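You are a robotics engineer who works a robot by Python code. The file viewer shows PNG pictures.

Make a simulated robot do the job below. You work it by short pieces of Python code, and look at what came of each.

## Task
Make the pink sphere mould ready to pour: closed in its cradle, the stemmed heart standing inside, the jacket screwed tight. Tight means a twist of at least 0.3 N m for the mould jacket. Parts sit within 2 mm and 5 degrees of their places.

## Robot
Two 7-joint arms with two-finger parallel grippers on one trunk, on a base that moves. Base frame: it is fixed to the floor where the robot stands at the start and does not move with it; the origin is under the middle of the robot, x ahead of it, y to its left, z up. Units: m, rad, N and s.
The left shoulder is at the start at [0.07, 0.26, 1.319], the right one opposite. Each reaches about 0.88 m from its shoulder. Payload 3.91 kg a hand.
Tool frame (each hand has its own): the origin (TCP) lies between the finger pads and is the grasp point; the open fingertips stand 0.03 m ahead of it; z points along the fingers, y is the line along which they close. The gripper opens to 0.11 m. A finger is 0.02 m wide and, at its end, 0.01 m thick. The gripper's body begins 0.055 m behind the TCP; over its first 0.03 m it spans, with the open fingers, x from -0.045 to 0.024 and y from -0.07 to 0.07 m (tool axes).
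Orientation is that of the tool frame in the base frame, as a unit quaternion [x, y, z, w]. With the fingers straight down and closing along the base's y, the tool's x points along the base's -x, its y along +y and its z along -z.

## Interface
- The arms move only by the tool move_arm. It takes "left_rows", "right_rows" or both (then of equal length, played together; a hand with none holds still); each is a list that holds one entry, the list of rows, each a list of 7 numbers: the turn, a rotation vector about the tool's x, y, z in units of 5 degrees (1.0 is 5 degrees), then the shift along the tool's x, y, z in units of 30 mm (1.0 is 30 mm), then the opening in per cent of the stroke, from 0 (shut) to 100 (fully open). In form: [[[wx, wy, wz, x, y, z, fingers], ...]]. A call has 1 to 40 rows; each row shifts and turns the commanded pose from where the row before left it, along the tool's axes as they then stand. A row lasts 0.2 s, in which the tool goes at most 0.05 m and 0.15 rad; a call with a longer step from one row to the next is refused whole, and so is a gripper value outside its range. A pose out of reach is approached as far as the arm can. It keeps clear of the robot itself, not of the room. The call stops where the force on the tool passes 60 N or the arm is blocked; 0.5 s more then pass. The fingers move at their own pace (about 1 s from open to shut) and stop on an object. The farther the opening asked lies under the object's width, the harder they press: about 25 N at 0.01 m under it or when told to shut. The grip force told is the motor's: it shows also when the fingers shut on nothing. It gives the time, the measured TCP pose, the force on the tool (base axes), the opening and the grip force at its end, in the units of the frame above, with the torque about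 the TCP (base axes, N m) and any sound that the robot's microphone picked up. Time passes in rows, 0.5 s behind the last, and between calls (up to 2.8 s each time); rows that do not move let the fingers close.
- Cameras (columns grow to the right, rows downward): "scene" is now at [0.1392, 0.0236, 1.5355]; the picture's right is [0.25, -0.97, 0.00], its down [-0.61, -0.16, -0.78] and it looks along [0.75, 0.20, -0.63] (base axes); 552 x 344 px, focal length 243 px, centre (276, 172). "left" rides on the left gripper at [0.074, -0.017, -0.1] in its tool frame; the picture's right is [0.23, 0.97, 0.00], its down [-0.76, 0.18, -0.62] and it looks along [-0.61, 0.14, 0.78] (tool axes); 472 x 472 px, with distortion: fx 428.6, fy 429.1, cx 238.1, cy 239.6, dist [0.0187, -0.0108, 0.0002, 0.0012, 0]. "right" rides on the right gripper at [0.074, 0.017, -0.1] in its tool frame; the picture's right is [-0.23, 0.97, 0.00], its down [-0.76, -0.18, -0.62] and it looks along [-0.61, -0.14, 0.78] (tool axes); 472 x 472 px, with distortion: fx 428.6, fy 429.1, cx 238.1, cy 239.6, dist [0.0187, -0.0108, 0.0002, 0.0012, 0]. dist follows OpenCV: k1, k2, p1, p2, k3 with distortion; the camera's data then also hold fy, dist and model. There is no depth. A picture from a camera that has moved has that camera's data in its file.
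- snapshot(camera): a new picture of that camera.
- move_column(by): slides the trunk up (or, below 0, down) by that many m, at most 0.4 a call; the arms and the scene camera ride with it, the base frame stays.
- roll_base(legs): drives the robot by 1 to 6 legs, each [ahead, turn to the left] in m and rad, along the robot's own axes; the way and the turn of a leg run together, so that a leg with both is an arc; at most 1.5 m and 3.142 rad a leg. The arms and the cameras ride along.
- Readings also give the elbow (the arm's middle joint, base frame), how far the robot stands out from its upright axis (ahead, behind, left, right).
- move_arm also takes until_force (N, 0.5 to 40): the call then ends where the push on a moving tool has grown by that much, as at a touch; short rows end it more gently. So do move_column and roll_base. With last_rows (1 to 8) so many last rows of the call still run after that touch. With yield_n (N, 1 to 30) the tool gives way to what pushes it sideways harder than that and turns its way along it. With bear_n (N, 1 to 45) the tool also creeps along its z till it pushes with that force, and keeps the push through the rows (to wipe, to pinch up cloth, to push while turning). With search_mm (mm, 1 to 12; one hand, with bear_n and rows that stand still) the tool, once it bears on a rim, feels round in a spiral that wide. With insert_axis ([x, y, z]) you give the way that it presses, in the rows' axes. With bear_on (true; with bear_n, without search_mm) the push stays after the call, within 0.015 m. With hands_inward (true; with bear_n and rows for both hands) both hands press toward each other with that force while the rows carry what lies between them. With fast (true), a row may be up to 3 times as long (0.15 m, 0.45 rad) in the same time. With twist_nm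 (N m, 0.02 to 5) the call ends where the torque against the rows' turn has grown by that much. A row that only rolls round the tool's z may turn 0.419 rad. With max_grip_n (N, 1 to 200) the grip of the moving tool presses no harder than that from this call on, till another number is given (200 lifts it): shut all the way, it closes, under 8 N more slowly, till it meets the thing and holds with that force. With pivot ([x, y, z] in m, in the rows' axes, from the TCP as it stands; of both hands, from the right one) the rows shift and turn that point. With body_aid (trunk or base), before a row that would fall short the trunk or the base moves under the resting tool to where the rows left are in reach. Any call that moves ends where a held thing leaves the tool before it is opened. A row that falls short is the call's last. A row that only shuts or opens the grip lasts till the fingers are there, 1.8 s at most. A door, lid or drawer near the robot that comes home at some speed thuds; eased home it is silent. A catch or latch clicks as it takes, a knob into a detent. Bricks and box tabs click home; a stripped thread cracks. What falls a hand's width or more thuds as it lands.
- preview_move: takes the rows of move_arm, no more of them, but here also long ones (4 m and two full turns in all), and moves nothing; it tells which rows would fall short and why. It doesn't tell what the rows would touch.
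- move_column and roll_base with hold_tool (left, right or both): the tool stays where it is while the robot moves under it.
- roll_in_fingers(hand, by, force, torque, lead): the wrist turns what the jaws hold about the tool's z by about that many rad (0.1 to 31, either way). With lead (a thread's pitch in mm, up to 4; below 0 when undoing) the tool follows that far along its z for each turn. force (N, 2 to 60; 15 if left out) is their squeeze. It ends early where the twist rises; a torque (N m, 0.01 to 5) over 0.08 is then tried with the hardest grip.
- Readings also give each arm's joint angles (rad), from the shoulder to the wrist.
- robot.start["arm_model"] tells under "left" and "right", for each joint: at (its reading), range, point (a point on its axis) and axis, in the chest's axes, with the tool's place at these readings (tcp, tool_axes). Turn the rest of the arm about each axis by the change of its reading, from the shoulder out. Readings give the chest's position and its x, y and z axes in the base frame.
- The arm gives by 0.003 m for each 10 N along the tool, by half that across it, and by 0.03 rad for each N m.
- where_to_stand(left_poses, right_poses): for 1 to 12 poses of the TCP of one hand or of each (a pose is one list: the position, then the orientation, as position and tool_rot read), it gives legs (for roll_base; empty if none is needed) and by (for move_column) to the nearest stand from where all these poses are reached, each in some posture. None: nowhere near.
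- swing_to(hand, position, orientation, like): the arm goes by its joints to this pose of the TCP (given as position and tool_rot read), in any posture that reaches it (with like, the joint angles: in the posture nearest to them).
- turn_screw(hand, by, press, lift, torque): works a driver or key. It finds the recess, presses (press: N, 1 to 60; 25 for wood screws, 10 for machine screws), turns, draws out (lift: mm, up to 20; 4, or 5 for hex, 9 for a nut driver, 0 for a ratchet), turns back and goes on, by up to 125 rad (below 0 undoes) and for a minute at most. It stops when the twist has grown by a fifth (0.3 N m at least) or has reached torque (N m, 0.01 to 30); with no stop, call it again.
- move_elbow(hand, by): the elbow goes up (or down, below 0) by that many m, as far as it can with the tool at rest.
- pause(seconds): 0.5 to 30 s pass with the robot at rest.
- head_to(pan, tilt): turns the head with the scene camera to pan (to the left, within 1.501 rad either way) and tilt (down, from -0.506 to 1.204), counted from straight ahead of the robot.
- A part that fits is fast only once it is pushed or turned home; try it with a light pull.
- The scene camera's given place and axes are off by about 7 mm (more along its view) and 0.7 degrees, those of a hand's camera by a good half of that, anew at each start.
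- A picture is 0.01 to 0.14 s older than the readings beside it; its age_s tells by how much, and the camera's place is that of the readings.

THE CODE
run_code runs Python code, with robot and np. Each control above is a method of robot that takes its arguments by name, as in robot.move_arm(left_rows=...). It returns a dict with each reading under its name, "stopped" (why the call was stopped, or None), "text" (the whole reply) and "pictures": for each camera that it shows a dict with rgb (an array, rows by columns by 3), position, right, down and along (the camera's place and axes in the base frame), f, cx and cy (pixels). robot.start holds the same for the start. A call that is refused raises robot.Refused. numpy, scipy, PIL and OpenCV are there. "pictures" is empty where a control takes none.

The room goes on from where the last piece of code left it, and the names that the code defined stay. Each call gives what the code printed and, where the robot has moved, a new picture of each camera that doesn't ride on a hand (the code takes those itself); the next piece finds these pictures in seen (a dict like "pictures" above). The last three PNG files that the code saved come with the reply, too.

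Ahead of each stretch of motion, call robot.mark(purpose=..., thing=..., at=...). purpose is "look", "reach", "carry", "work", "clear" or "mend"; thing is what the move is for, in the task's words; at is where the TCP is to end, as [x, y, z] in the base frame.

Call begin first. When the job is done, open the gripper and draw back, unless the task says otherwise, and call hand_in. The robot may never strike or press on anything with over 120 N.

Request:
begin()

```text
The code runs in /workdir/runs/start0.
clock: 0.0
left_position: [0.5109, 0.3724, 1.0698]
left_tool_rot: [0.001, 1.0, 0.0, -0.001]
left_ft_force: [-0.1, 0.1, -0.2]
left_moment: [-0.01, 0.02, 0.02]
left_finger_gap: 0.11
left_finger_force: 0.0
left_joint angles: [1.751, 0.864, -1.798, 1.772, -1.461, 0.098, 2.47]
left_elbow: [0.334, 0.5297, 1.3589]
right_position: [0.4967, -0.1622, 1.0838]
right_tool_rot: [-0.003, 1.0, -0.001, -0.002]
right_ft_force: [-0.2, 0.2, -0.2]
right_moment: [-0.01, -0.01, 0.0]
right_finger_gap: 0.11
right_finger_force: 0.0
right_joint angles: [1.735, 0.419, -1.707, 1.864, -1.461, 0.126, 3.011]
right_elbow: [0.4264, -0.3866, 1.3747]
trunk travel left (down, up): [-0.829, 0.111]
robot x, y, heading: [-0.0056, -0.0024, 0.001]
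stands out: [0.565, 0.284, 0.604, 0.449]
chest position: [0.0001, -0.0004, 1.3182]
chest axes: [[1.0, 0.0, -0.0002], [0.0, 1.0, -0.0001], [0.0002, 0.0001, 1.0]]
head pan, tilt: [0.258, 0.681]
at 0 s; pictures: scene
```

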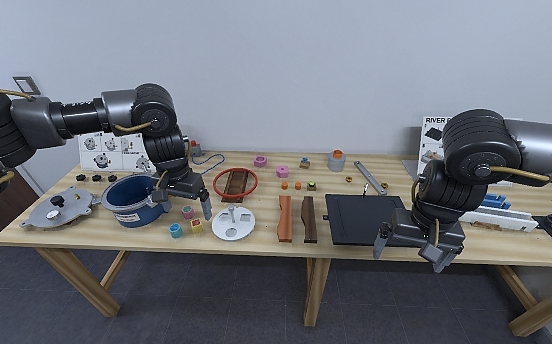

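```python
from PIL import Image
import cv2, json
print(robot.start.keys())
def save(p,name,scale=1,crop=None):
    im=p['rgb']
    if crop: im=im[crop[1]:crop[3],crop[0]:crop[2]]
    if scale!=1: im=cv2.resize(im,None,fx=scale,fy=scale,interpolation=cv2.INTER_CUBIC)
    Image.fromarray(im).save(name)
def snap(c):
    r=robot.snapshot(camera=c)
    return r['pictures'][c]
S0=snap('scene');L0=snap('left');R0=snap('right')
print({k:v for k,v in S0.items() if k!='rgb'})
print({k:v for k,v in L0.items() if k!='rgb'})
print(robot.start['arm_model'])
save(S0,'s.png',3);save(L0,'l.png',2);save(R0,'r.png',2)
```

```text
dict_keys(['stopped', 'text', 'clock', 'left_position', 'left_tool_rot', 'left_ft_force', 'left_moment', 'left_finger_gap', 'left_finger_force', 'left_joint angles', 'left_elbow', 'right_position', 'right_tool_rot', 'right_ft_force', 'right_moment', 'right_finger_gap', 'right_finger_force', 'right_joint angles', 'right_elbow', 'trunk travel left (down, up)', 'robot x, y, heading', 'stands out', 'chest position', 'chest axes', 'head pan, tilt', 'pictures', 'arm_model'])
{'position': array([0.1392, 0.0236, 1.5355]), 'right': array([ 0.2547, -0.967 ,  0.    ]), 'down': array([-0.6088, -0.1604, -0.777 ]), 'along': array([ 0.7514,  0.1978, -0.6295]), 'f': 242.6, 'cx': 276.0, 'cy': 172.0, 'age_s': 0.084}
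{'position': array([0.4384, 0.355 , 1.1699]), 'right': array([-0.2273,  0.9738, -0.0016]), 'down': array([0.7615, 0.1788, 0.623 ]), 'along': array([ 0.607 ,  0.1404, -0.7822]), 'f': 428.6, 'cx': 238.1, 'cy': 239.6, 'fy': 429.1, 'dist': array([ 0.0187, -0.0108,  0.0002,  0.0012,  0.    ]), 'model': 'radial', 'age_s': 0.09}
{'left': {'at': [1.75109, 0.86429, -1.79734, 1.77116, -1.45997, 0.09704, 2.47016], 'range': [[-1.15192, 2.96706], [-0.40143, 2.56563], [-2.56563, 2.56563], [0.03491, 2.51327], [-1.46608, 1.46608], [-2.00713, 2.00713], [-3.00197, 3.00197]], 'point': [[0.0697, 0.1877, 0.0001], [0.0697, 0.26, 0.0001], [0.1422, 0.3464, 0.0133], [0.3353, 0.5282, 0.0415], [0.5049, 0.3684, 0.0191], [0.5108, 0.373, -0.0581], [0.5108, 0.373, -0.1131]], 'axis': [[0.0, -1.0, -0.0001], [-0.1794, -0.0001, 0.9838], [-0.6387, -0.7606, -0.1166], [0.0068, 0.1459, -0.9893], [-0.7791, -0.6194, -0.0967], [-0.6223, 0.7828, -0.0007], [-0.0003, 0.0006, 1.0]], 'slides': [False, False, False, False, False, False, False], 'tcp': [0.5109, 0.3729, -0.2481], 'tool_axes': [[-1.0, -0.0002, -0.0003], [-0.0002, 1.0, -0.0006], [0.0003, -0.0006, -1.0]]}, 'right': {'at': [1.73451, 0.41818, -1.7078, 1.86384, -1.45997, 0.12584, 3.00999], 'range': [[-1.15192, 2.96706], [-0.40143, 2.56563], [-2.56563, 2.56563], [0.03491, 2.51327], [-1.46608, 1.46608], [-2.00713, 2.00713], [-3.00197, 3.00197]], 'point': [[0.0697, -0.1879, 0.0001], [0.0697, -0.2603, 0.0001], [0.1721, -0.3064, 0.017], [0.4239, -0.3859, 0.0543], [0.4871, -0.1615, 0.0328], [0.4966, -0.1627, -0.0441], [0.4964, -0.1626, -0.0991]], 'axis': [[0.0, -1.0, -0.0001], [0.1632, 0.0001, -0.9866], [0.9015, -0.4062, 0.1491], [-0.107, 0.1247, 0.9864], [0.9842, -0.1273, 0.1228], [0.1282, 0.9917, 0.0006], [-0.0027, 0.001, -1.0]], 'slides': [False, False, False, False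, False, False, False], 'tcp': [0.496, -0.1625, -0.2341], 'tool_axes': [[-1.0, -0.0031, 0.0027], [-0.003, 1.0, 0.001], [-0.0027, 0.001, -1.0]]}}
at 0 s; pictures: s.png, l.png, r.png
```

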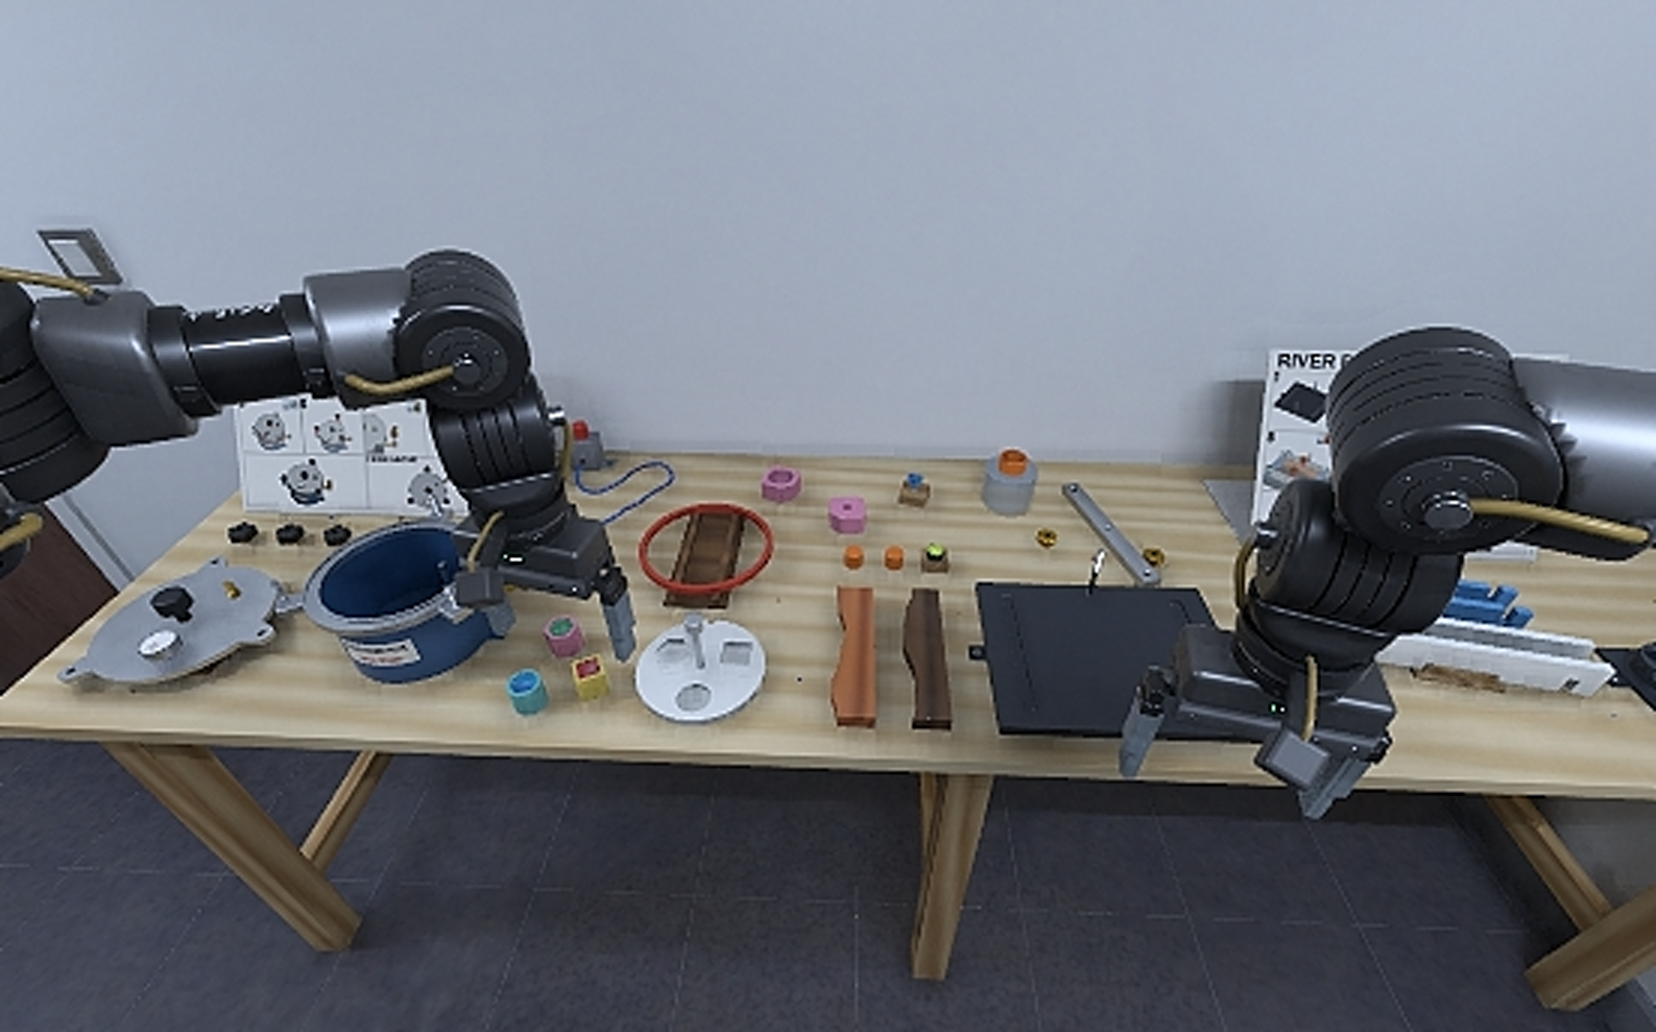

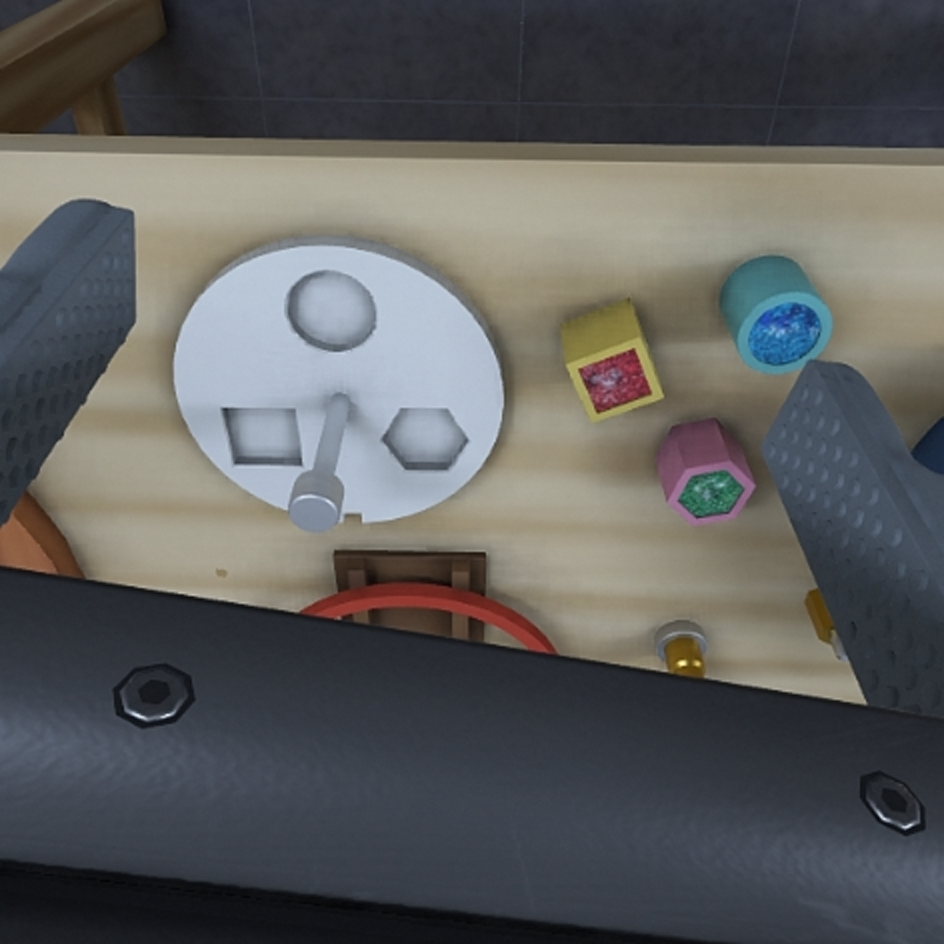

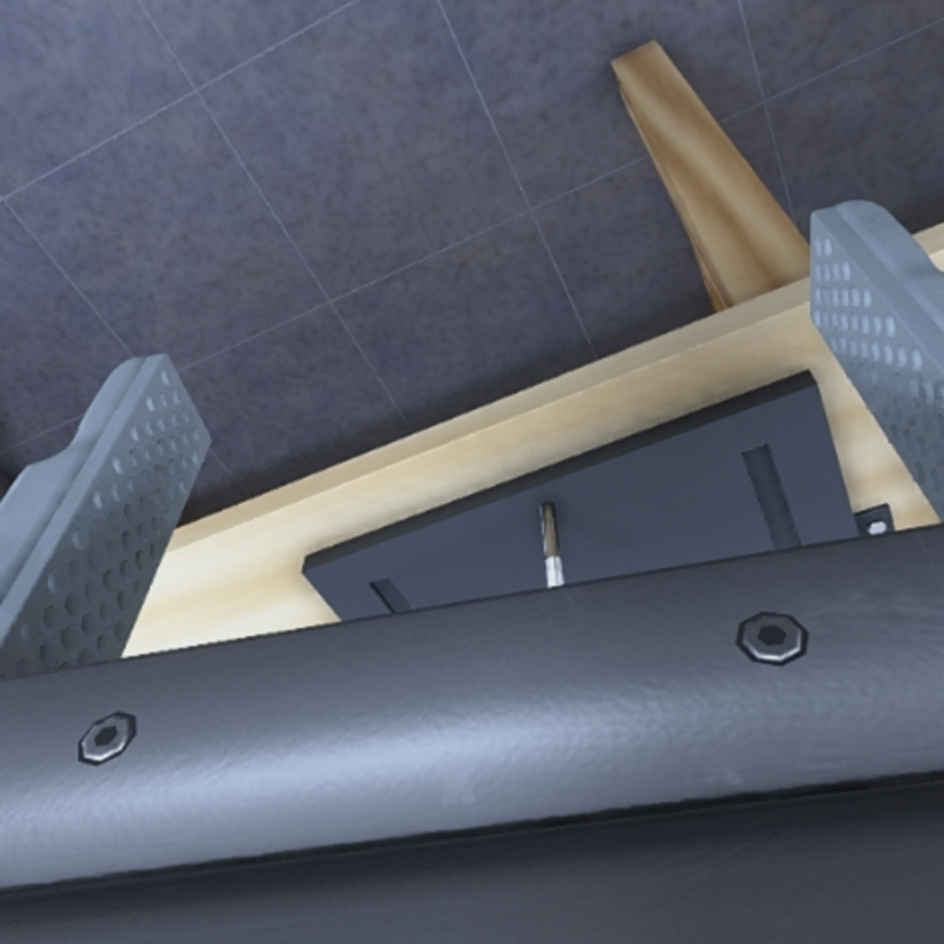

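```python
def snapavg(c,n=6):
    ps=[snap(c) for i in range(n)]
    p=dict(ps[-1]); p['rgb']=np.mean([q['rgb'].astype(float) for q in ps],0).round().astype(np.uint8)
    return p
S0=snapavg('scene')
save(S0,'s.png',10,(235,135,385,215))
def ray(p,u,v):
    if 'dist' in p:
        K=np.array([[p['f'],0,p['cx']],[0,p['fy'],p['cy']],[0,0,1]])
        x,y=cv2.undistortPoints(np.array([[[u,v]]],float),K,np.array(p['dist']))[0,0]
    else:
        x=(u-p['cx'])/p['f'];y=(v-p['cy'])/p['f']
    d=np.array(p['along'])+x*np.array(p['right'])+y*np.array(p['down'])
    return np.array(p['position']),d/np.linalg.norm(d)
def onz(p,u,v,z):
    o,d=ray(p,u,v); return o+d*(z-o[2])/d[2]
def tri(obs):
    A=np.zeros((3,3));b=np.zeros(3);rs=[]
    for p,u,v in obs:
        o,d=ray(p,u,v);M=np.eye(3)-np.outer(d,d);A+=M;b+=M@o;rs.append((o,M))
    x=np.linalg.solve(A,b)
    return x,[np.linalg.norm(M@(x-o)) for o,M in rs]
np.set_printoptions(precision=4,suppress=True)
print(tri([(S0,693/3,696/3),(L0,331/2,310/2)]))
print(tri([(S0,524/3,683/3),(L0,783/2,333/2)]))
print(tri([(S0,696/3,623/3),(L0,315/2,510/2)]))
print(tri([(S0,664/3,605/3),(L0,486/2,552/2)]))
print(tri([(S0,1001/3,733/3),(R0,810/2,372/2)]))
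```

```text
(array([0.6449, 0.3304, 0.7885]), [np.float64(0.0021041352905442367), np.float64(0.00210413529054442)])
(array([0.6184, 0.5609, 0.7682]), [np.float64(0.0010462288478585884), np.float64(0.0010462288478586264)])
(array([0.7002, 0.3402, 0.8672]), [np.float64(0.006007084801507297), np.float64(0.006007084801507579)])
(array([0.8015, 0.4456, 0.7676]), [np.float64(0.004361138457285544), np.float64(0.004361138457285739)])
(array([ 0.6556, -0.0409,  0.8384]), [np.float64(0.0049013675347790555), np.float64(0.004901367534779158)])
at 0 s; pictures: s.png
```

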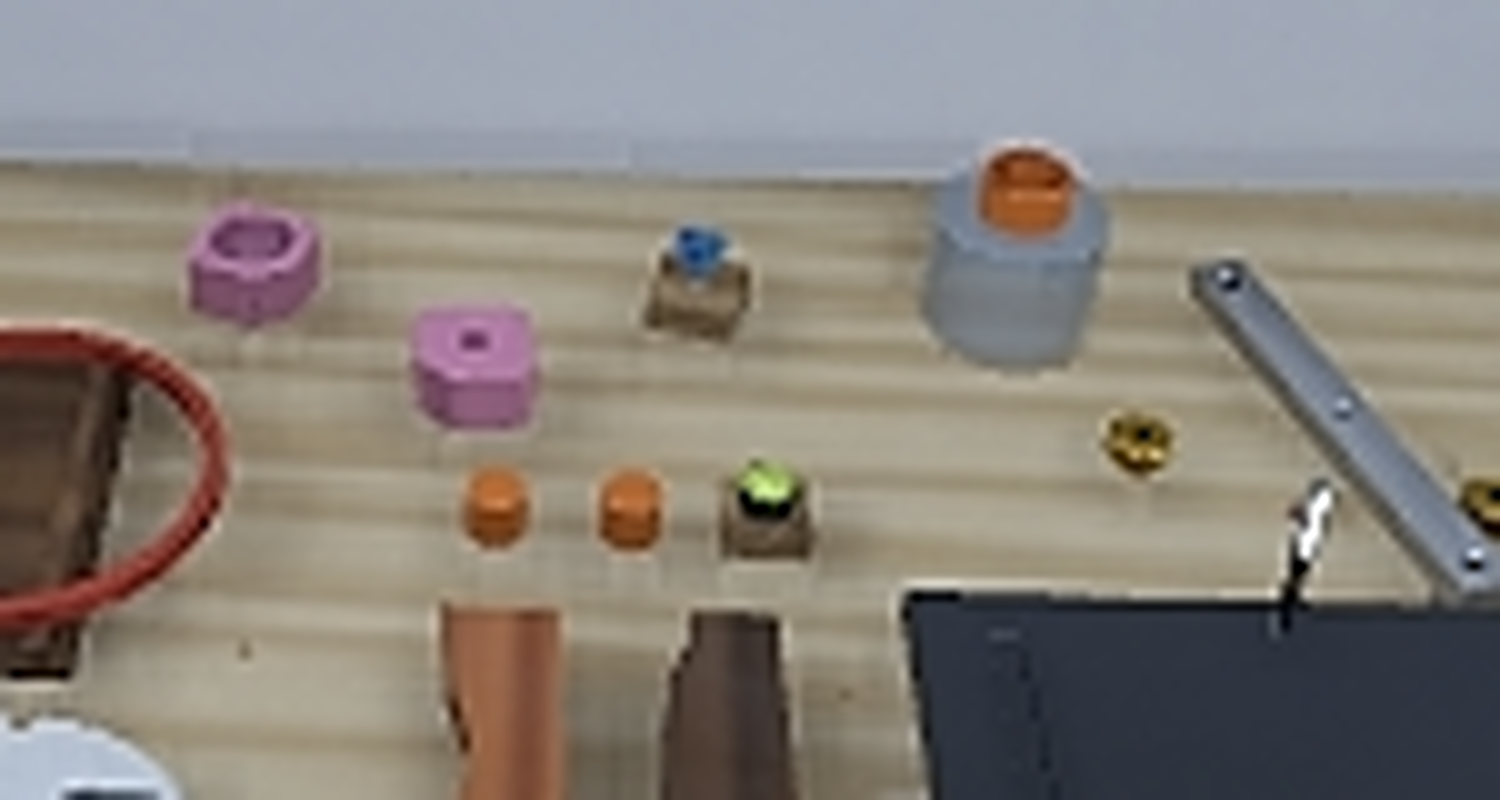

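```python
robot.mark(purpose="look",thing="cradle of the sphere mould",at=[0.4967,-0.1622,1.0838])
r=robot.head_to(pan=-0.55,tilt=0.65)
print(r['text'])
S1=snapavg('scene')
save(S1,'s.png',3)
```

```text
clock: 1.5
left_position: [0.5109, 0.3724, 1.0697]
left_tool_rot: [0.001, 1.0, 0.0, -0.001]
left_ft_force: [0.1, 0.2, 0.2]
left_moment: [0.0, 0.01, 0.01]
left_finger_gap: 0.11
left_finger_force: 0.1
left_joint angles: [1.751, 0.864, -1.798, 1.772, -1.459, 0.098, 2.47]
left_elbow: [0.334, 0.5297, 1.3589]
right_position: [0.4967, -0.1622, 1.0838]
right_tool_rot: [-0.003, 1.0, -0.001, -0.002]
right_ft_force: [-0.2, 0.3, 0.4]
right_moment: [0.02, 0.02, -0.01]
right_finger_gap: 0.11
right_finger_force: 0.1
right_joint angles: [1.735, 0.419, -1.707, 1.864, -1.459, 0.126, 3.011]
right_elbow: [0.4264, -0.3866, 1.3747]
trunk travel left (down, up): [-0.829, 0.111]
robot x, y, heading: [-0.0056, -0.0024, 0.001]
stands out: [0.565, 0.284, 0.604, 0.449]
chest position: [0.0001, -0.0004, 1.3182]
chest axes: [[1.0, 0.0, -0.0002], [0.0, 1.0, -0.0001], [0.0002, 0.0001, 1.0]]
head pan, tilt: [-0.548, 0.648]
at 2 s; pictures: scene, s.png
```

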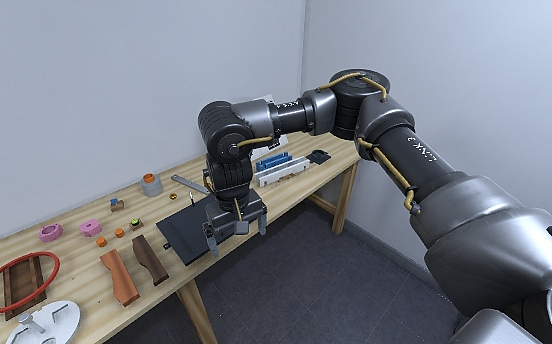

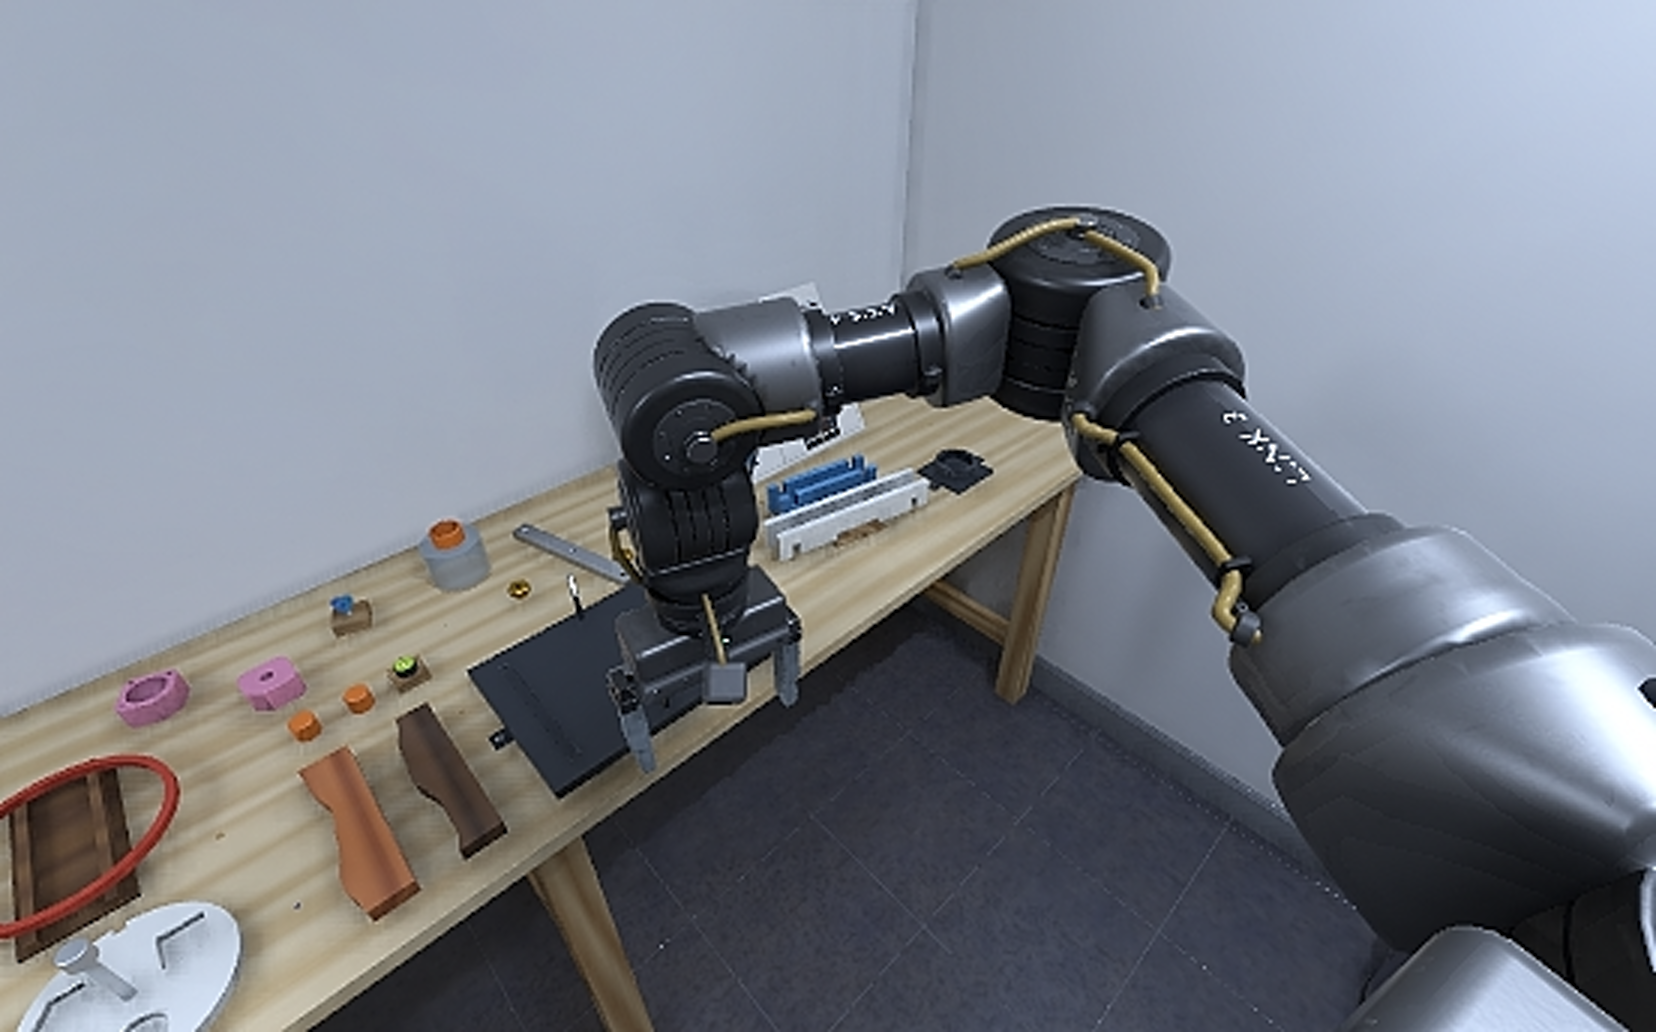

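```python
save(S1,'s.png',12,(240,115,365,200))
print({k:v for k,v in S1.items() if k!='rgb'})
# triangulate
pts={'lower':((260,159),(149/3,690/3)),'upper':((282.3,169),(267/3,676/3)),'blue':((305,159.6),(342/3,604/3)),'green':((311.6,183.6),(404/3,664/3)),'jackettop':((337.7,152.3),(446/3,529/3))}
for k,(a,b) in pts.items():
    print(k,tri([(S0,a[0]-.5,a[1]-.5),(S1,b[0]-.5,b[1]-.5)]),onz(S0,a[0]-.5,a[1]-.5,0.80))
for z in (0.75,0.78):
    print(z,'cradle',onz(S1,957/3,470/3,z))
    print('front edge',[onz(S0,u/3,v/3,z) for u,v in [(0,724),(600,748),(1100,768),(1640,787)]],[onz(S1,u/3,v/3,z) for u,v in [(290,1025),(600,805),(1085,470)]])
    print('front edge L',[onz(L0,u/2,v/2,z) for u,v in [(0,150),(470,158),(940,165)]],[onz(R0,u/2,v/2,z) for u,v in [(175,549),(800,305)]])
    print('back edge',[onz(S0,u/3,v/3,z) for u,v in [(620,453),(1200,466)]])
```

```text
{'position': array([ 0.13  , -0.0485,  1.5385]), 'right': array([-0.5212, -0.8535,  0.0002]), 'down': array([-0.5154,  0.3145, -0.7971]), 'along': array([ 0.6803, -0.4155, -0.6038]), 'f': 242.6, 'cx': 276.0, 'cy': 172.0, 'age_s': 0.094}
lower (array([0.9654, 0.3167, 0.9049]), [np.float64(5.443838844679385e-05), np.float64(5.4438388446810094e-05)]) [1.1026 0.3655 0.8   ]
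upper (array([0.8983, 0.1989, 0.9231]), [np.float64(7.638567904967137e-05), np.float64(7.638567904981487e-05)]) [1.0507 0.2341 0.8   ]
blue (array([0.9589, 0.1171, 0.9416]), [np.float64(0.001074026873344402), np.float64(0.001074026873344502)]) [1.1567 0.1396 0.8   ]
green (array([0.8441, 0.0705, 0.9191]), [np.float64(5.3087809147781074e-05), np.float64(5.308780914768988e-05)]) [0.9801 0.0795 0.8   ]
jackettop (array([ 1.0444, -0.0107,  0.9442]), [np.float64(0.0009523081705577795), np.float64(0.0009523081705579692)]) [ 1.2674 -0.0191  0.8   ]
0.75 cradle [ 1.0141 -0.8844  0.75  ]
front edge [array([0.4045, 1.1786, 0.75  ]), array([0.5668, 0.4262, 0.75  ]), array([ 0.695, -0.168,  0.75 ]), array([ 0.8307, -0.7807,  0.75  ])] [array([0.6087, 0.2471, 0.75  ]), array([ 0.6774, -0.0684,  0.75  ]), array([ 0.8836, -1.0984,  0.75  ])]
front edge L [array([0.6205, 0.1627, 0.75  ]), array([0.5726, 0.3825, 0.75  ]), array([0.525 , 0.6037, 0.75  ])] [array([ 0.7692, -0.4371,  0.75  ]), array([ 0.6771, -0.0188,  0.75  ])]
back edge [array([1.1609, 0.7054, 0.75  ]), array([ 1.3982, -0.3656,  0.75  ])]
0.78 cradle [ 0.9805 -0.8526  0.78  ]
front edge [array([0.3944, 1.1344, 0.78  ]), array([0.5505, 0.4108, 0.78  ]), array([ 0.6738, -0.1607,  0.78  ]), array([ 0.8043, -0.75  ,  0.78  ])] [array([0.5905, 0.2358, 0.78  ]), array([ 0.6565, -0.0677,  0.78  ]), array([ 0.8549, -1.0584,  0.78  ])]
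front edge L [array([0.6075, 0.1764, 0.78  ]), array([0.563 , 0.3805, 0.78  ]), array([0.5188, 0.586 , 0.78  ])] [array([ 0.7452, -0.4168,  0.78  ]), array([ 0.6595, -0.0274,  0.78  ])]
back edge [array([1.1219, 0.6794, 0.78  ]), array([ 1.3501, -0.3507,  0.78  ])]
at 2 s; pictures: s.png
```

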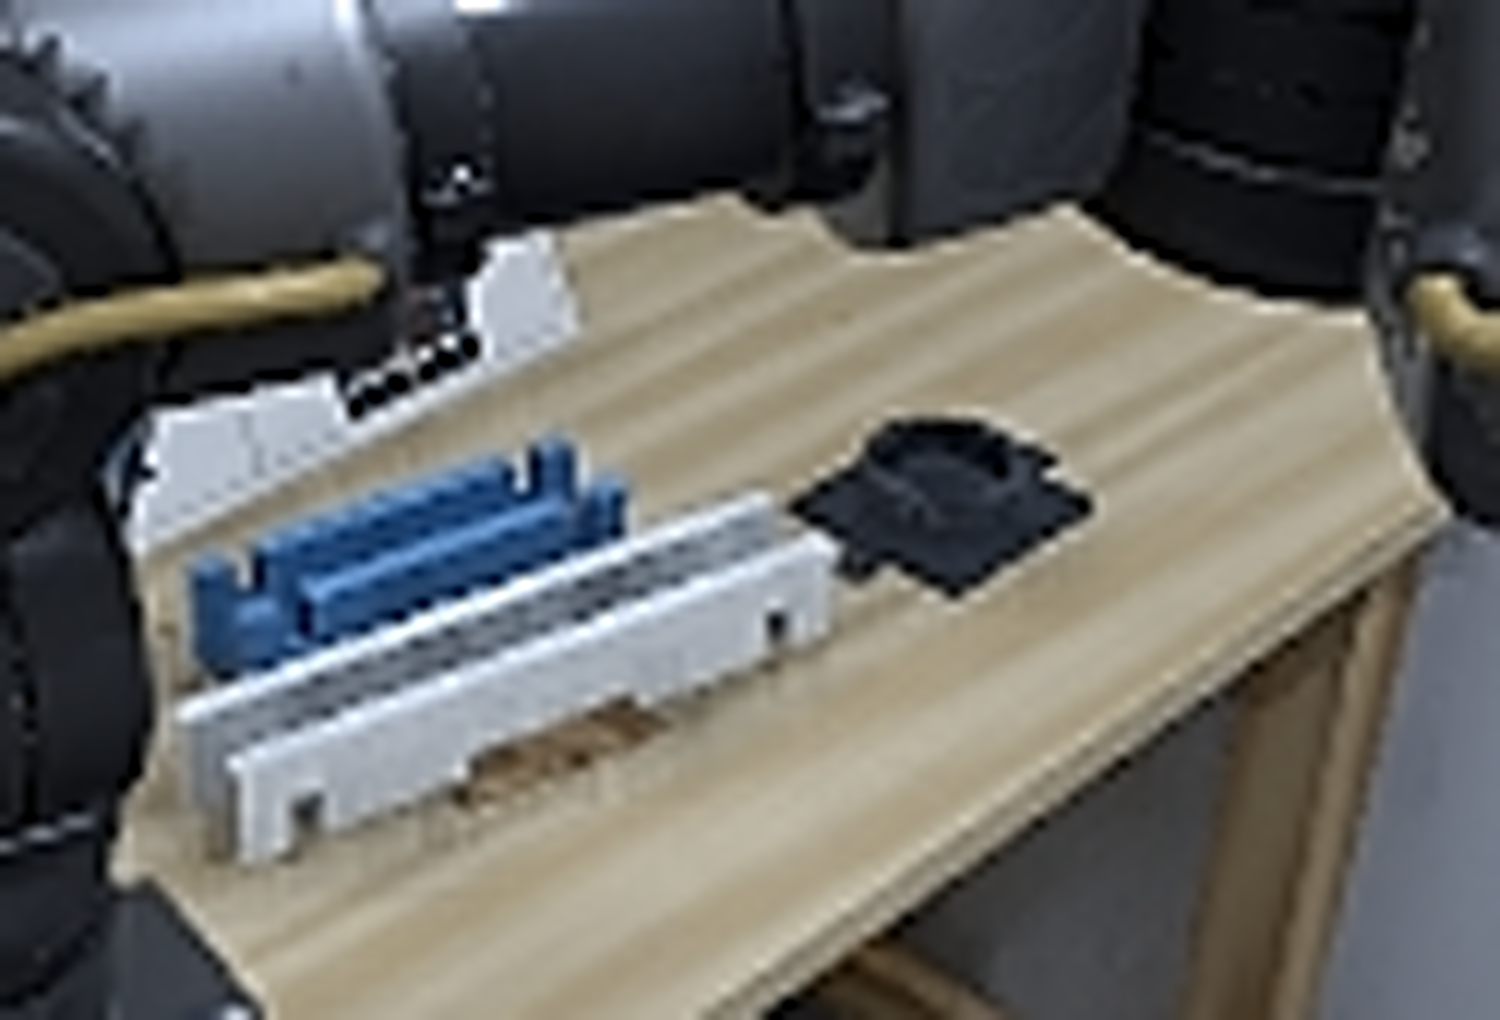

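```python
def proj(p,X):
    X=np.asarray(X,float);d=X-np.array(p['position'])
    z=d@np.array(p['along']);x=d@np.array(p['right'])/z;y=d@np.array(p['down'])/z
    if 'dist' in p:
        k1,k2,p1,p2,k3=p['dist'];r2=x*x+y*y;r2c=np.minimum(r2,1.5);s=1+k1*r2c+k2*r2c*r2c
        x,y=x*s+2*p1*x*y+p2*(r2+2*x*x),y*s+p1*(r2+2*y*y)+2*p2*x*y
    return np.stack([p['cx']+p['f']*x,p['cy']+p.get('fy',p['f'])*y],-1)
def ortho(p,c,z,half,res):
    # up = +x, left = +y
    hx,hy=(half,half) if np.isscalar(half) else half
    xs=c[0]+np.arange(hx,-hx,-res);ys=c[1]+np.arange(hy,-hy,-res)
    X,Y=np.meshgrid(xs,ys,indexing='ij')
    uv=proj(p,np.stack([X,Y,np.full_like(X,z)],-1)).astype(np.float32)
    return cv2.remap(p['rgb'],uv[...,0],uv[...,1],cv2.INTER_CUBIC)
rows=[]
for z in (0.78,0.83,0.88):
    rows.append(np.hstack([ortho(S0,(0.65,0.38),z,(0.15,0.3),0.001),ortho(L0,(0.65,0.38),z,(0.15,0.3),0.001)]))
Image.fromarray(np.vstack(rows)).save('o.png')
```

```text
at 2 s; pictures: o.png
```

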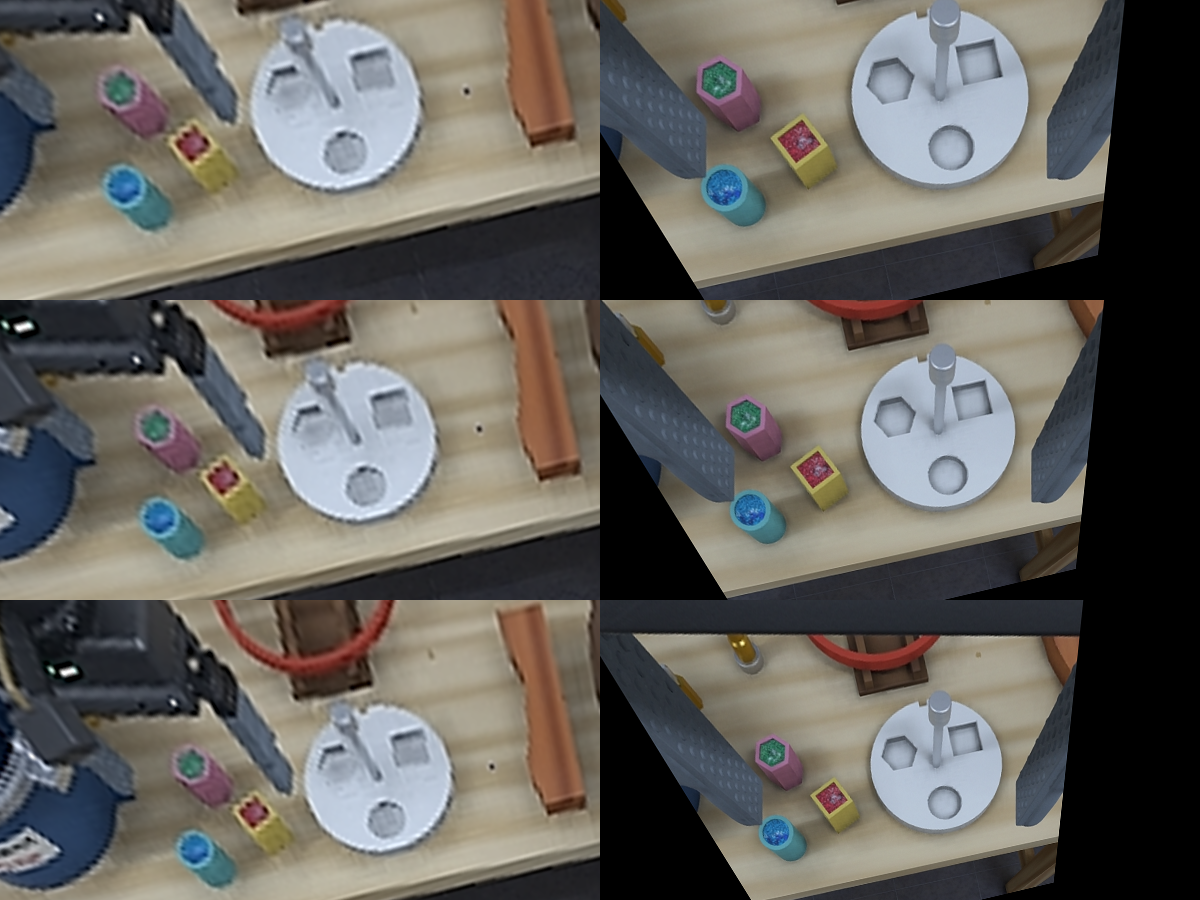

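```python
from scipy.spatial.transform import Rotation as Rot
TH=0.2145
n_=np.array([np.cos(TH),np.sin(TH)]);t_=np.array([-np.sin(TH),np.cos(TH)])
def ab(p): return np.array([n_@np.array(p[:2]),t_@np.array(p[:2])])
def xy(a,b): return a*n_+b*t_
def Rdown(yaw): # yaw = direction the camera looks toward (tool -x)
    return Rot.from_euler('z',yaw)*Rot.from_quat([0,1,0,0])
def pose(p,yaw): return list(map(float,p))+list(map(float,Rdown(yaw).as_quat()))
P={'lower':(1.10,0.365,0.82),'upper':(1.04,0.23,0.82),'heart':(1.13,0.135,0.84),'jacket':(1.19,-0.015,0.86),'cradle':(0.98,-0.85,0.84)}
def sim(legs,s=(-0.0056,-0.0024,0.001)):
    x,y,h=s
    for d,a in legs:
        if abs(a)<1e-6: x+=d*np.cos(h);y+=d*np.sin(h)
        else:
            x+=d/a*(np.sin(h+a)-np.sin(h));y+=-d/a*(np.cos(h+a)-np.cos(h))
        h+=a
    return x,y,h
def q(**k):
    try:
        r=robot.where_to_stand(**k)
        print(r['text'])
        if r.get('legs') is not None:
            s=sim(r['legs']);print('  ->',np.array(s),ab(s),np.degrees(s[2]-TH))
    except robot.Refused as e: print('refused',e)
q(left_poses=[pose(P['lower'],TH)])
q(left_poses=[pose(P[k],TH) for k in ('lower','upper','heart','jacket')])
q(left_poses=[pose(P[k],TH) for k in ('lower','upper')],right_poses=[pose(P[k],TH) for k in ('heart','jacket')])
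q(left_poses=[pose(P['cradle'],TH-1.2)])
q(left_poses=[pose(P['cradle'],TH-1.2)],right_poses=[pose(P['cradle'],TH-0.5)])
q(left_poses=[pose(P[k],TH) for k in ('lower','upper','heart','jacket')],right_poses=[pose(P['cradle'],TH-0.5)])
for nm,p,u,v in [('midleg',S0,930/3,978/3),('leftleg',S0,335/3,950/3),('rightleg',S1,1010/3,703/3),('wallbase',S1,1045/3,672/3),('wallbase2',S1,1335/3,915/3)]:
    print(nm,ab(onz(p,u,v,0)))
```

```text
legs: [[0.0, 0.518], [0.6047, 0.0], [0.0, -0.518]]
by: -0.2
  -> [0.5195 0.2975 0.001 ] [0.5709 0.1801] -12.232648926043076
legs: [[0.375, 0.0], [0.0, -1.047]]
by: -0.3
  -> [ 0.3694 -0.002  -1.046 ] [ 0.3605 -0.0806] -72.22133007624026
legs: [[0.0, 0.518], [0.6047, 0.0], [0.0, -0.518]]
by: 0.0
  -> [0.5195 0.2975 0.001 ] [0.5709 0.1801] -12.232648926043076
legs: [[0.0, -0.895], [0.9605, 0.0], [0.0, 0.895]]
by: 0.0
  -> [ 0.596  -0.7512  0.001 ] [ 0.4224 -0.8608] -12.232648926043076
legs: [[0.0, -0.895], [0.9605, 0.0], [0.0, 0.895]]
by: 0.0
  -> [ 0.596  -0.7512  0.001 ] [ 0.4224 -0.8608] -12.232648926043076
legs: [[0.0, -0.508], [0.7722, 0.0], [0.0, 0.508]]
by: -0.2
  -> [ 0.6695 -0.3773  0.001 ] [ 0.5738 -0.5112] -12.232648926043076
midleg [ 0.6649 -0.176 ]
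leftleg [0.6638 0.9684]
rightleg [ 0.671  -1.2632]
wallbase [ 0.6662 -1.4197]
wallbase2 [-0.0968 -1.296 ]
at 2 s; pictures: scene
```

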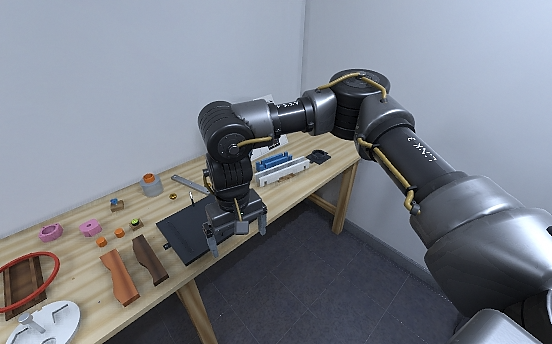

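```python
def ortho_ab(p,a0,a1,b0,b1,z,res):
    As=np.arange(a1,a0,-res);Bs=np.arange(b1,b0,-res)
    A,B=np.meshgrid(As,Bs,indexing='ij')
    X=np.stack([A*n_[0]+B*t_[0],A*n_[1]+B*t_[1],np.full_like(A,z)],-1)
    uv=proj(p,X).astype(np.float32)
    uv[((X-p['position'])@p['along'])<0.02]=-10
    im=cv2.remap(p['rgb'],uv[...,0],uv[...,1],cv2.INTER_CUBIC)
    for a in np.arange(np.ceil(a0*10)/10,a1,0.1):
        for b in np.arange(np.ceil(b0*10)/10,b1,0.1):
            cv2.circle(im,(int((b1-b)/res),int((a1-a)/res)),1,(255,0,0),-1)
        cv2.putText(im,'%.1f'%a,(0,int((a1-a)/res)),0,0.4,(255,0,0))
    for b in np.arange(np.ceil(b0*10)/10,b1,0.1): cv2.putText(im,'%.1f'%b,(int((b1-b)/res)-10,12),0,0.4,(255,0,0))
    return im
Image.fromarray(np.vstack([ortho_ab(p,0.55,1.45,-1.45,0.5,0.78,0.0015) for p in (S0,S1)])).save('o.png')
```

```text
at 2 s; pictures: o.png
```

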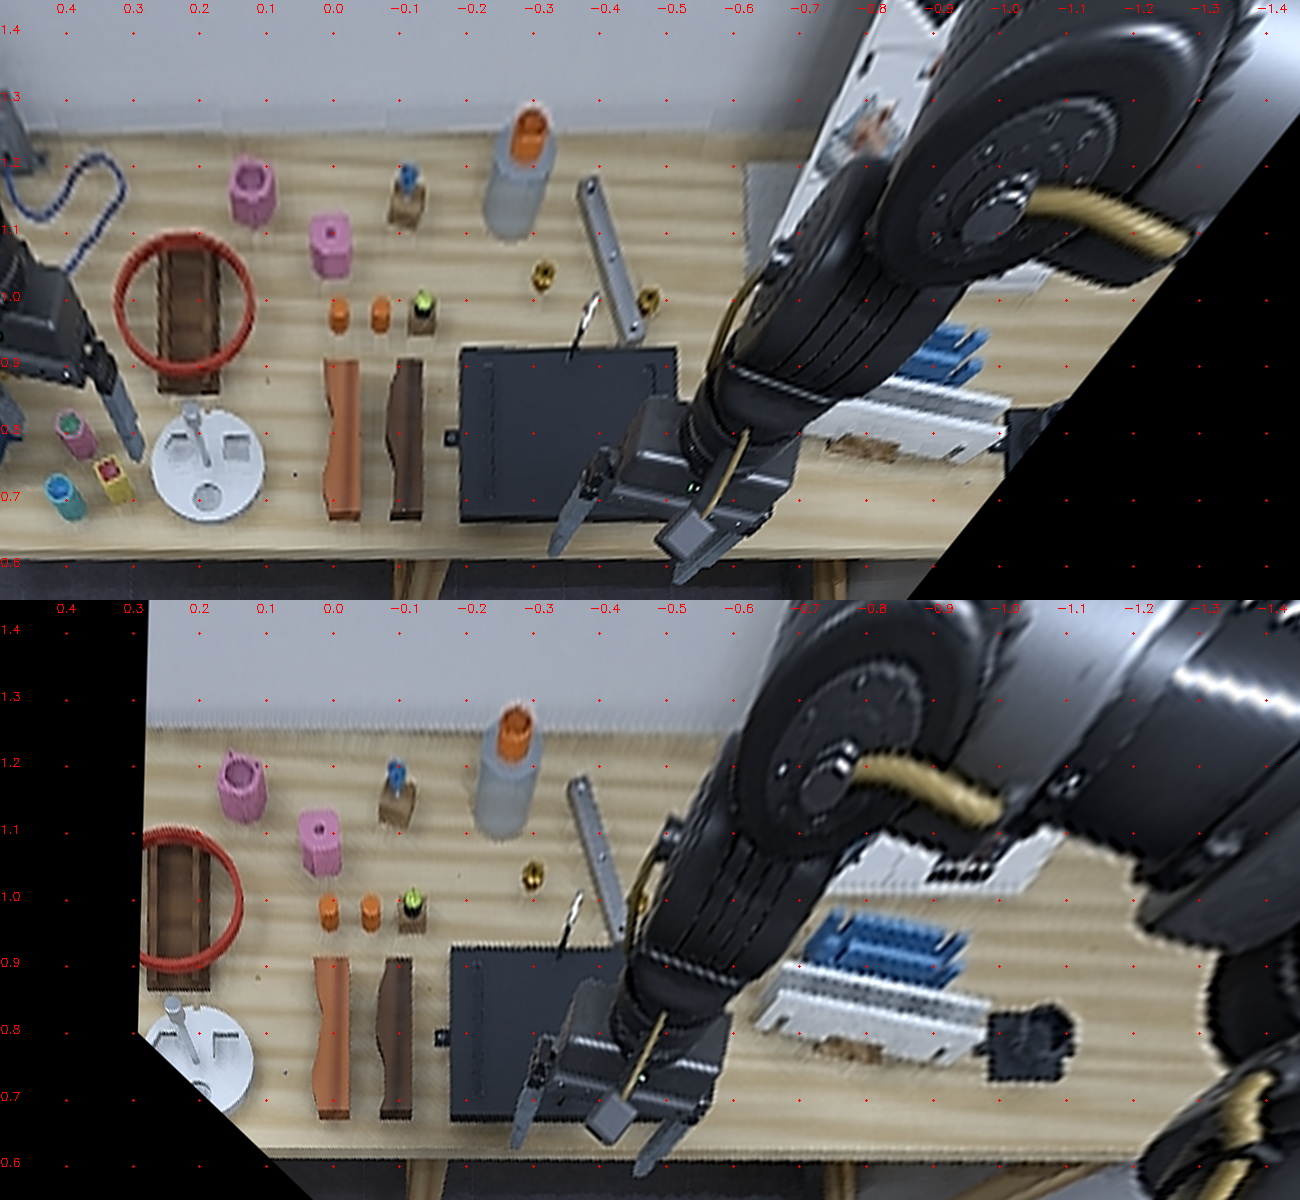

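```python
o,d=ray(S0,1270/3,350/3);s=(-0.625-t_@o[:2])/(t_@d[:2]);X=o+s*d;print('card top',ab(X),X[2])
from scipy.optimize import least_squares
AM=robot.start['arm_model']
def fk(h,qv):
    m=AM[h];R=np.eye(3);T=np.zeros(3);pts=[]
    for i in range(7):
        p=np.array(m['point'][i]);a=np.array(m['axis'][i]);a=a/np.linalg.norm(a)
        pts.append(R@p+T)
        Ri=Rot.from_rotvec(a*(qv[i]-m['at'][i])).as_matrix()
        T=R@(p-Ri@p)+T;R=R@Ri
    return R@np.array(m['tcp'])+T,R@np.array(m['tool_axes']).T,np.array(pts)
def ik(h,st,cz,p,R,q0=None):
    m=AM[h];Rz=Rot.from_euler('z',st[2]).as_matrix();c=np.array([st[0],st[1],cz])
    pl=Rz.T@(np.array(p)-c);Rl=Rz.T@R.as_matrix()
    lo,hi=np.array(m['range']).T;q0=np.clip(np.array(m['at'] if q0 is None else q0),lo+.021,hi-.021)
    def f(qv):
        a,b,_=fk(h,qv)
        return np.r_[(a-pl),0.3*Rot.from_matrix(b.T@Rl).as_rotvec(),0.001*(qv-q0)]
    s=least_squares(f,q0,bounds=(lo+.02,hi-.02))
    pts=fk(h,s.x)[2]@Rz.T+c
    return s.x,np.linalg.norm(s.fun[:6]),pts
def stand(a,b,deg): return np.r_[xy(a,b),TH+np.radians(deg)]
PA={'lower':(1.145,0.125,0.82),'upper':(1.065,0.01,0.82),'heart':(1.135,-0.10,0.84),'jacket':(1.135,-0.26,0.86),'cradle':(0.78,-1.04,0.83)}
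def ev(st,cz,names):
    S=stand(*st);print('stand',st,cz)
    for k in names:
        a,b,z=PA[k];p=np.r_[xy(a,b),z]
        sh=S[:2]+Rot.from_euler('z',S[2]).apply([.07,.26,0])[:2]
        az=np.arctan2(*(p[:2]-sh)[::-1])
        for dz in (0,0.14):
            qv,e,pts=ik('left',S,cz,p+[0,0,dz],Rdown(az))
            print('  ',k,'dist %.3f az %.0f err %.3f'%(np.linalg.norm(p[:2]-sh),np.degrees(az-TH),e),qv.round(2),'elbow',ab(pts[3]).round(2),pts[3][2].round(2))
ev((0.34,0.0,-85),1.15,['lower'])
ev((0.53,-0.62,-55),1.15,['lower','upper','heart','jacket','cradle'])
ev((0.50,-0.58,-50),1.15,['upper','heart','jacket','cradle'])
```

```text
card top [ 1.1723 -0.625 ] 1.042390826484347
stand (0.34, 0.0, -85) 1.15
   lower dist 0.567 az 18 err 0.000 [ 1.52  2.15 -1.89  1.08 -1.26  0.19  2.32] elbow [0.92 0.17] 1.15
   lower dist 0.567 az 18 err 0.000 [ 1.13  2.22 -1.47  1.13 -1.45  0.35  2.31] elbow [0.91 0.16] 1.24
stand (0.53, -0.62, -55) 1.15
   lower dist 0.747 az 61 err 0.081 [ 1.49  2.08 -2.55  0.5  -0.73  0.8   2.46] elbow [ 0.96 -0.19] 1.14
   lower dist 0.747 az 61 err 0.058 [ 1.09  2.06 -2.55  0.48 -0.39  1.18  2.81] elbow [ 0.97 -0.2 ] 1.2
   upper dist 0.608 az 62 err 0.000 [ 1.5   2.25 -2.11  0.77 -1.16  0.45  2.23] elbow [ 0.91 -0.17] 1.15
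   upper dist 0.608 az 62 err 0.000 [ 1.15  2.3  -1.79  0.8  -1.37  0.57  2.16] elbow [ 0.91 -0.18] 1.24
   heart dist 0.554 az 51 err 0.000 [ 1.5   2.25 -1.8   1.18 -1.32  0.15  2.36] elbow [ 0.92 -0.17] 1.16
   heart dist 0.554 az 51 err 0.000 [ 1.1   2.31 -1.46  1.22 -1.45  0.37  2.37] elbow [ 0.91 -0.19] 1.26
   jacket dist 0.442 az 37 err 0.000 [ 1.53  2.25 -1.66  1.8  -1.45 -0.    2.74] elbow [ 0.92 -0.17] 1.16
   jacket dist 0.442 az 37 err 0.000 [ 1.05  2.34 -1.2   1.85 -1.45  0.33  2.78] elbow [ 0.91 -0.19] 1.28
   cradle dist 0.512 az -90 err 0.000 [ 1.58 -0.11 -1.8   1.42 -1.34  0.05  2.49] elbow [ 0.94 -0.87] 1.15
   cradle dist 0.512 az -90 err 0.000 [ 1.86 -0.09 -1.69  1.49 -1.45  0.3   2.54] elbow [ 0.94 -0.86] 1.25
stand (0.5, -0.58, -50) 1.15
   upper dist 0.574 az 56 err 0.000 [ 1.51  2.19 -1.92  1.03 -1.24  0.23  2.3 ] elbow [ 0.87 -0.11] 1.15
   upper dist 0.574 az 56 err 0.000 [ 1.15  2.25 -1.52  1.07 -1.45  0.36  2.28] elbow [ 0.86 -0.12] 1.24
   heart dist 0.536 az 43 err 0.000 [ 1.54  2.09 -1.75  1.28 -1.38  0.07  2.4 ] elbow [ 0.9  -0.12] 1.15
   heart dist 0.536 az 43 err 0.000 [ 1.    2.17 -1.28  1.35 -1.45  0.35  2.44] elbow [ 0.9  -0.14] 1.26
   jacket dist 0.442 az 28 err 0.000 [ 1.51  1.99 -1.63  1.8  -1.45 -0.    2.74] elbow [ 0.94 -0.14] 1.16
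   jacket dist 0.442 az 28 err 0.000 [ 0.86  2.13 -0.97  1.85 -1.45  0.33  2.78] elbow [ 0.92 -0.16] 1.28
   cradle dist 0.575 az -86 err 0.000 [ 1.61 -0.3  -1.92  1.03 -1.28  0.22  2.29] elbow [ 0.87 -0.83] 1.15
   cradle dist 0.575 az -86 err 0.000 [ 1.88 -0.28 -1.82  1.08 -1.42  0.42  2.29] elbow [ 0.86 -0.81] 1.25
at 2 s; pictures: none, as the robot has not moved
```

```python
robot.mark(purpose="look",thing="floor and bench leg on the way to the mould",at=[0.4967,-0.1622,1.0838])
r=robot.head_to(pan=0.0,tilt=1.2)
S2=snapavg('scene')
save(S2,'s.png',3)
print({k:v for k,v in S2.items() if k!='rgb'})
```

```text
{'position': array([0.1093, 0.    , 1.4955]), 'right': array([-0.0011, -1.    ,  0.0001]), 'down': array([-0.9315,  0.001 , -0.3638]), 'along': array([ 0.3638, -0.0005, -0.9315]), 'f': 242.6, 'cx': 276.0, 'cy': 172.0, 'age_s': 0.066}
at 3 s; pictures: scene, s.png
```

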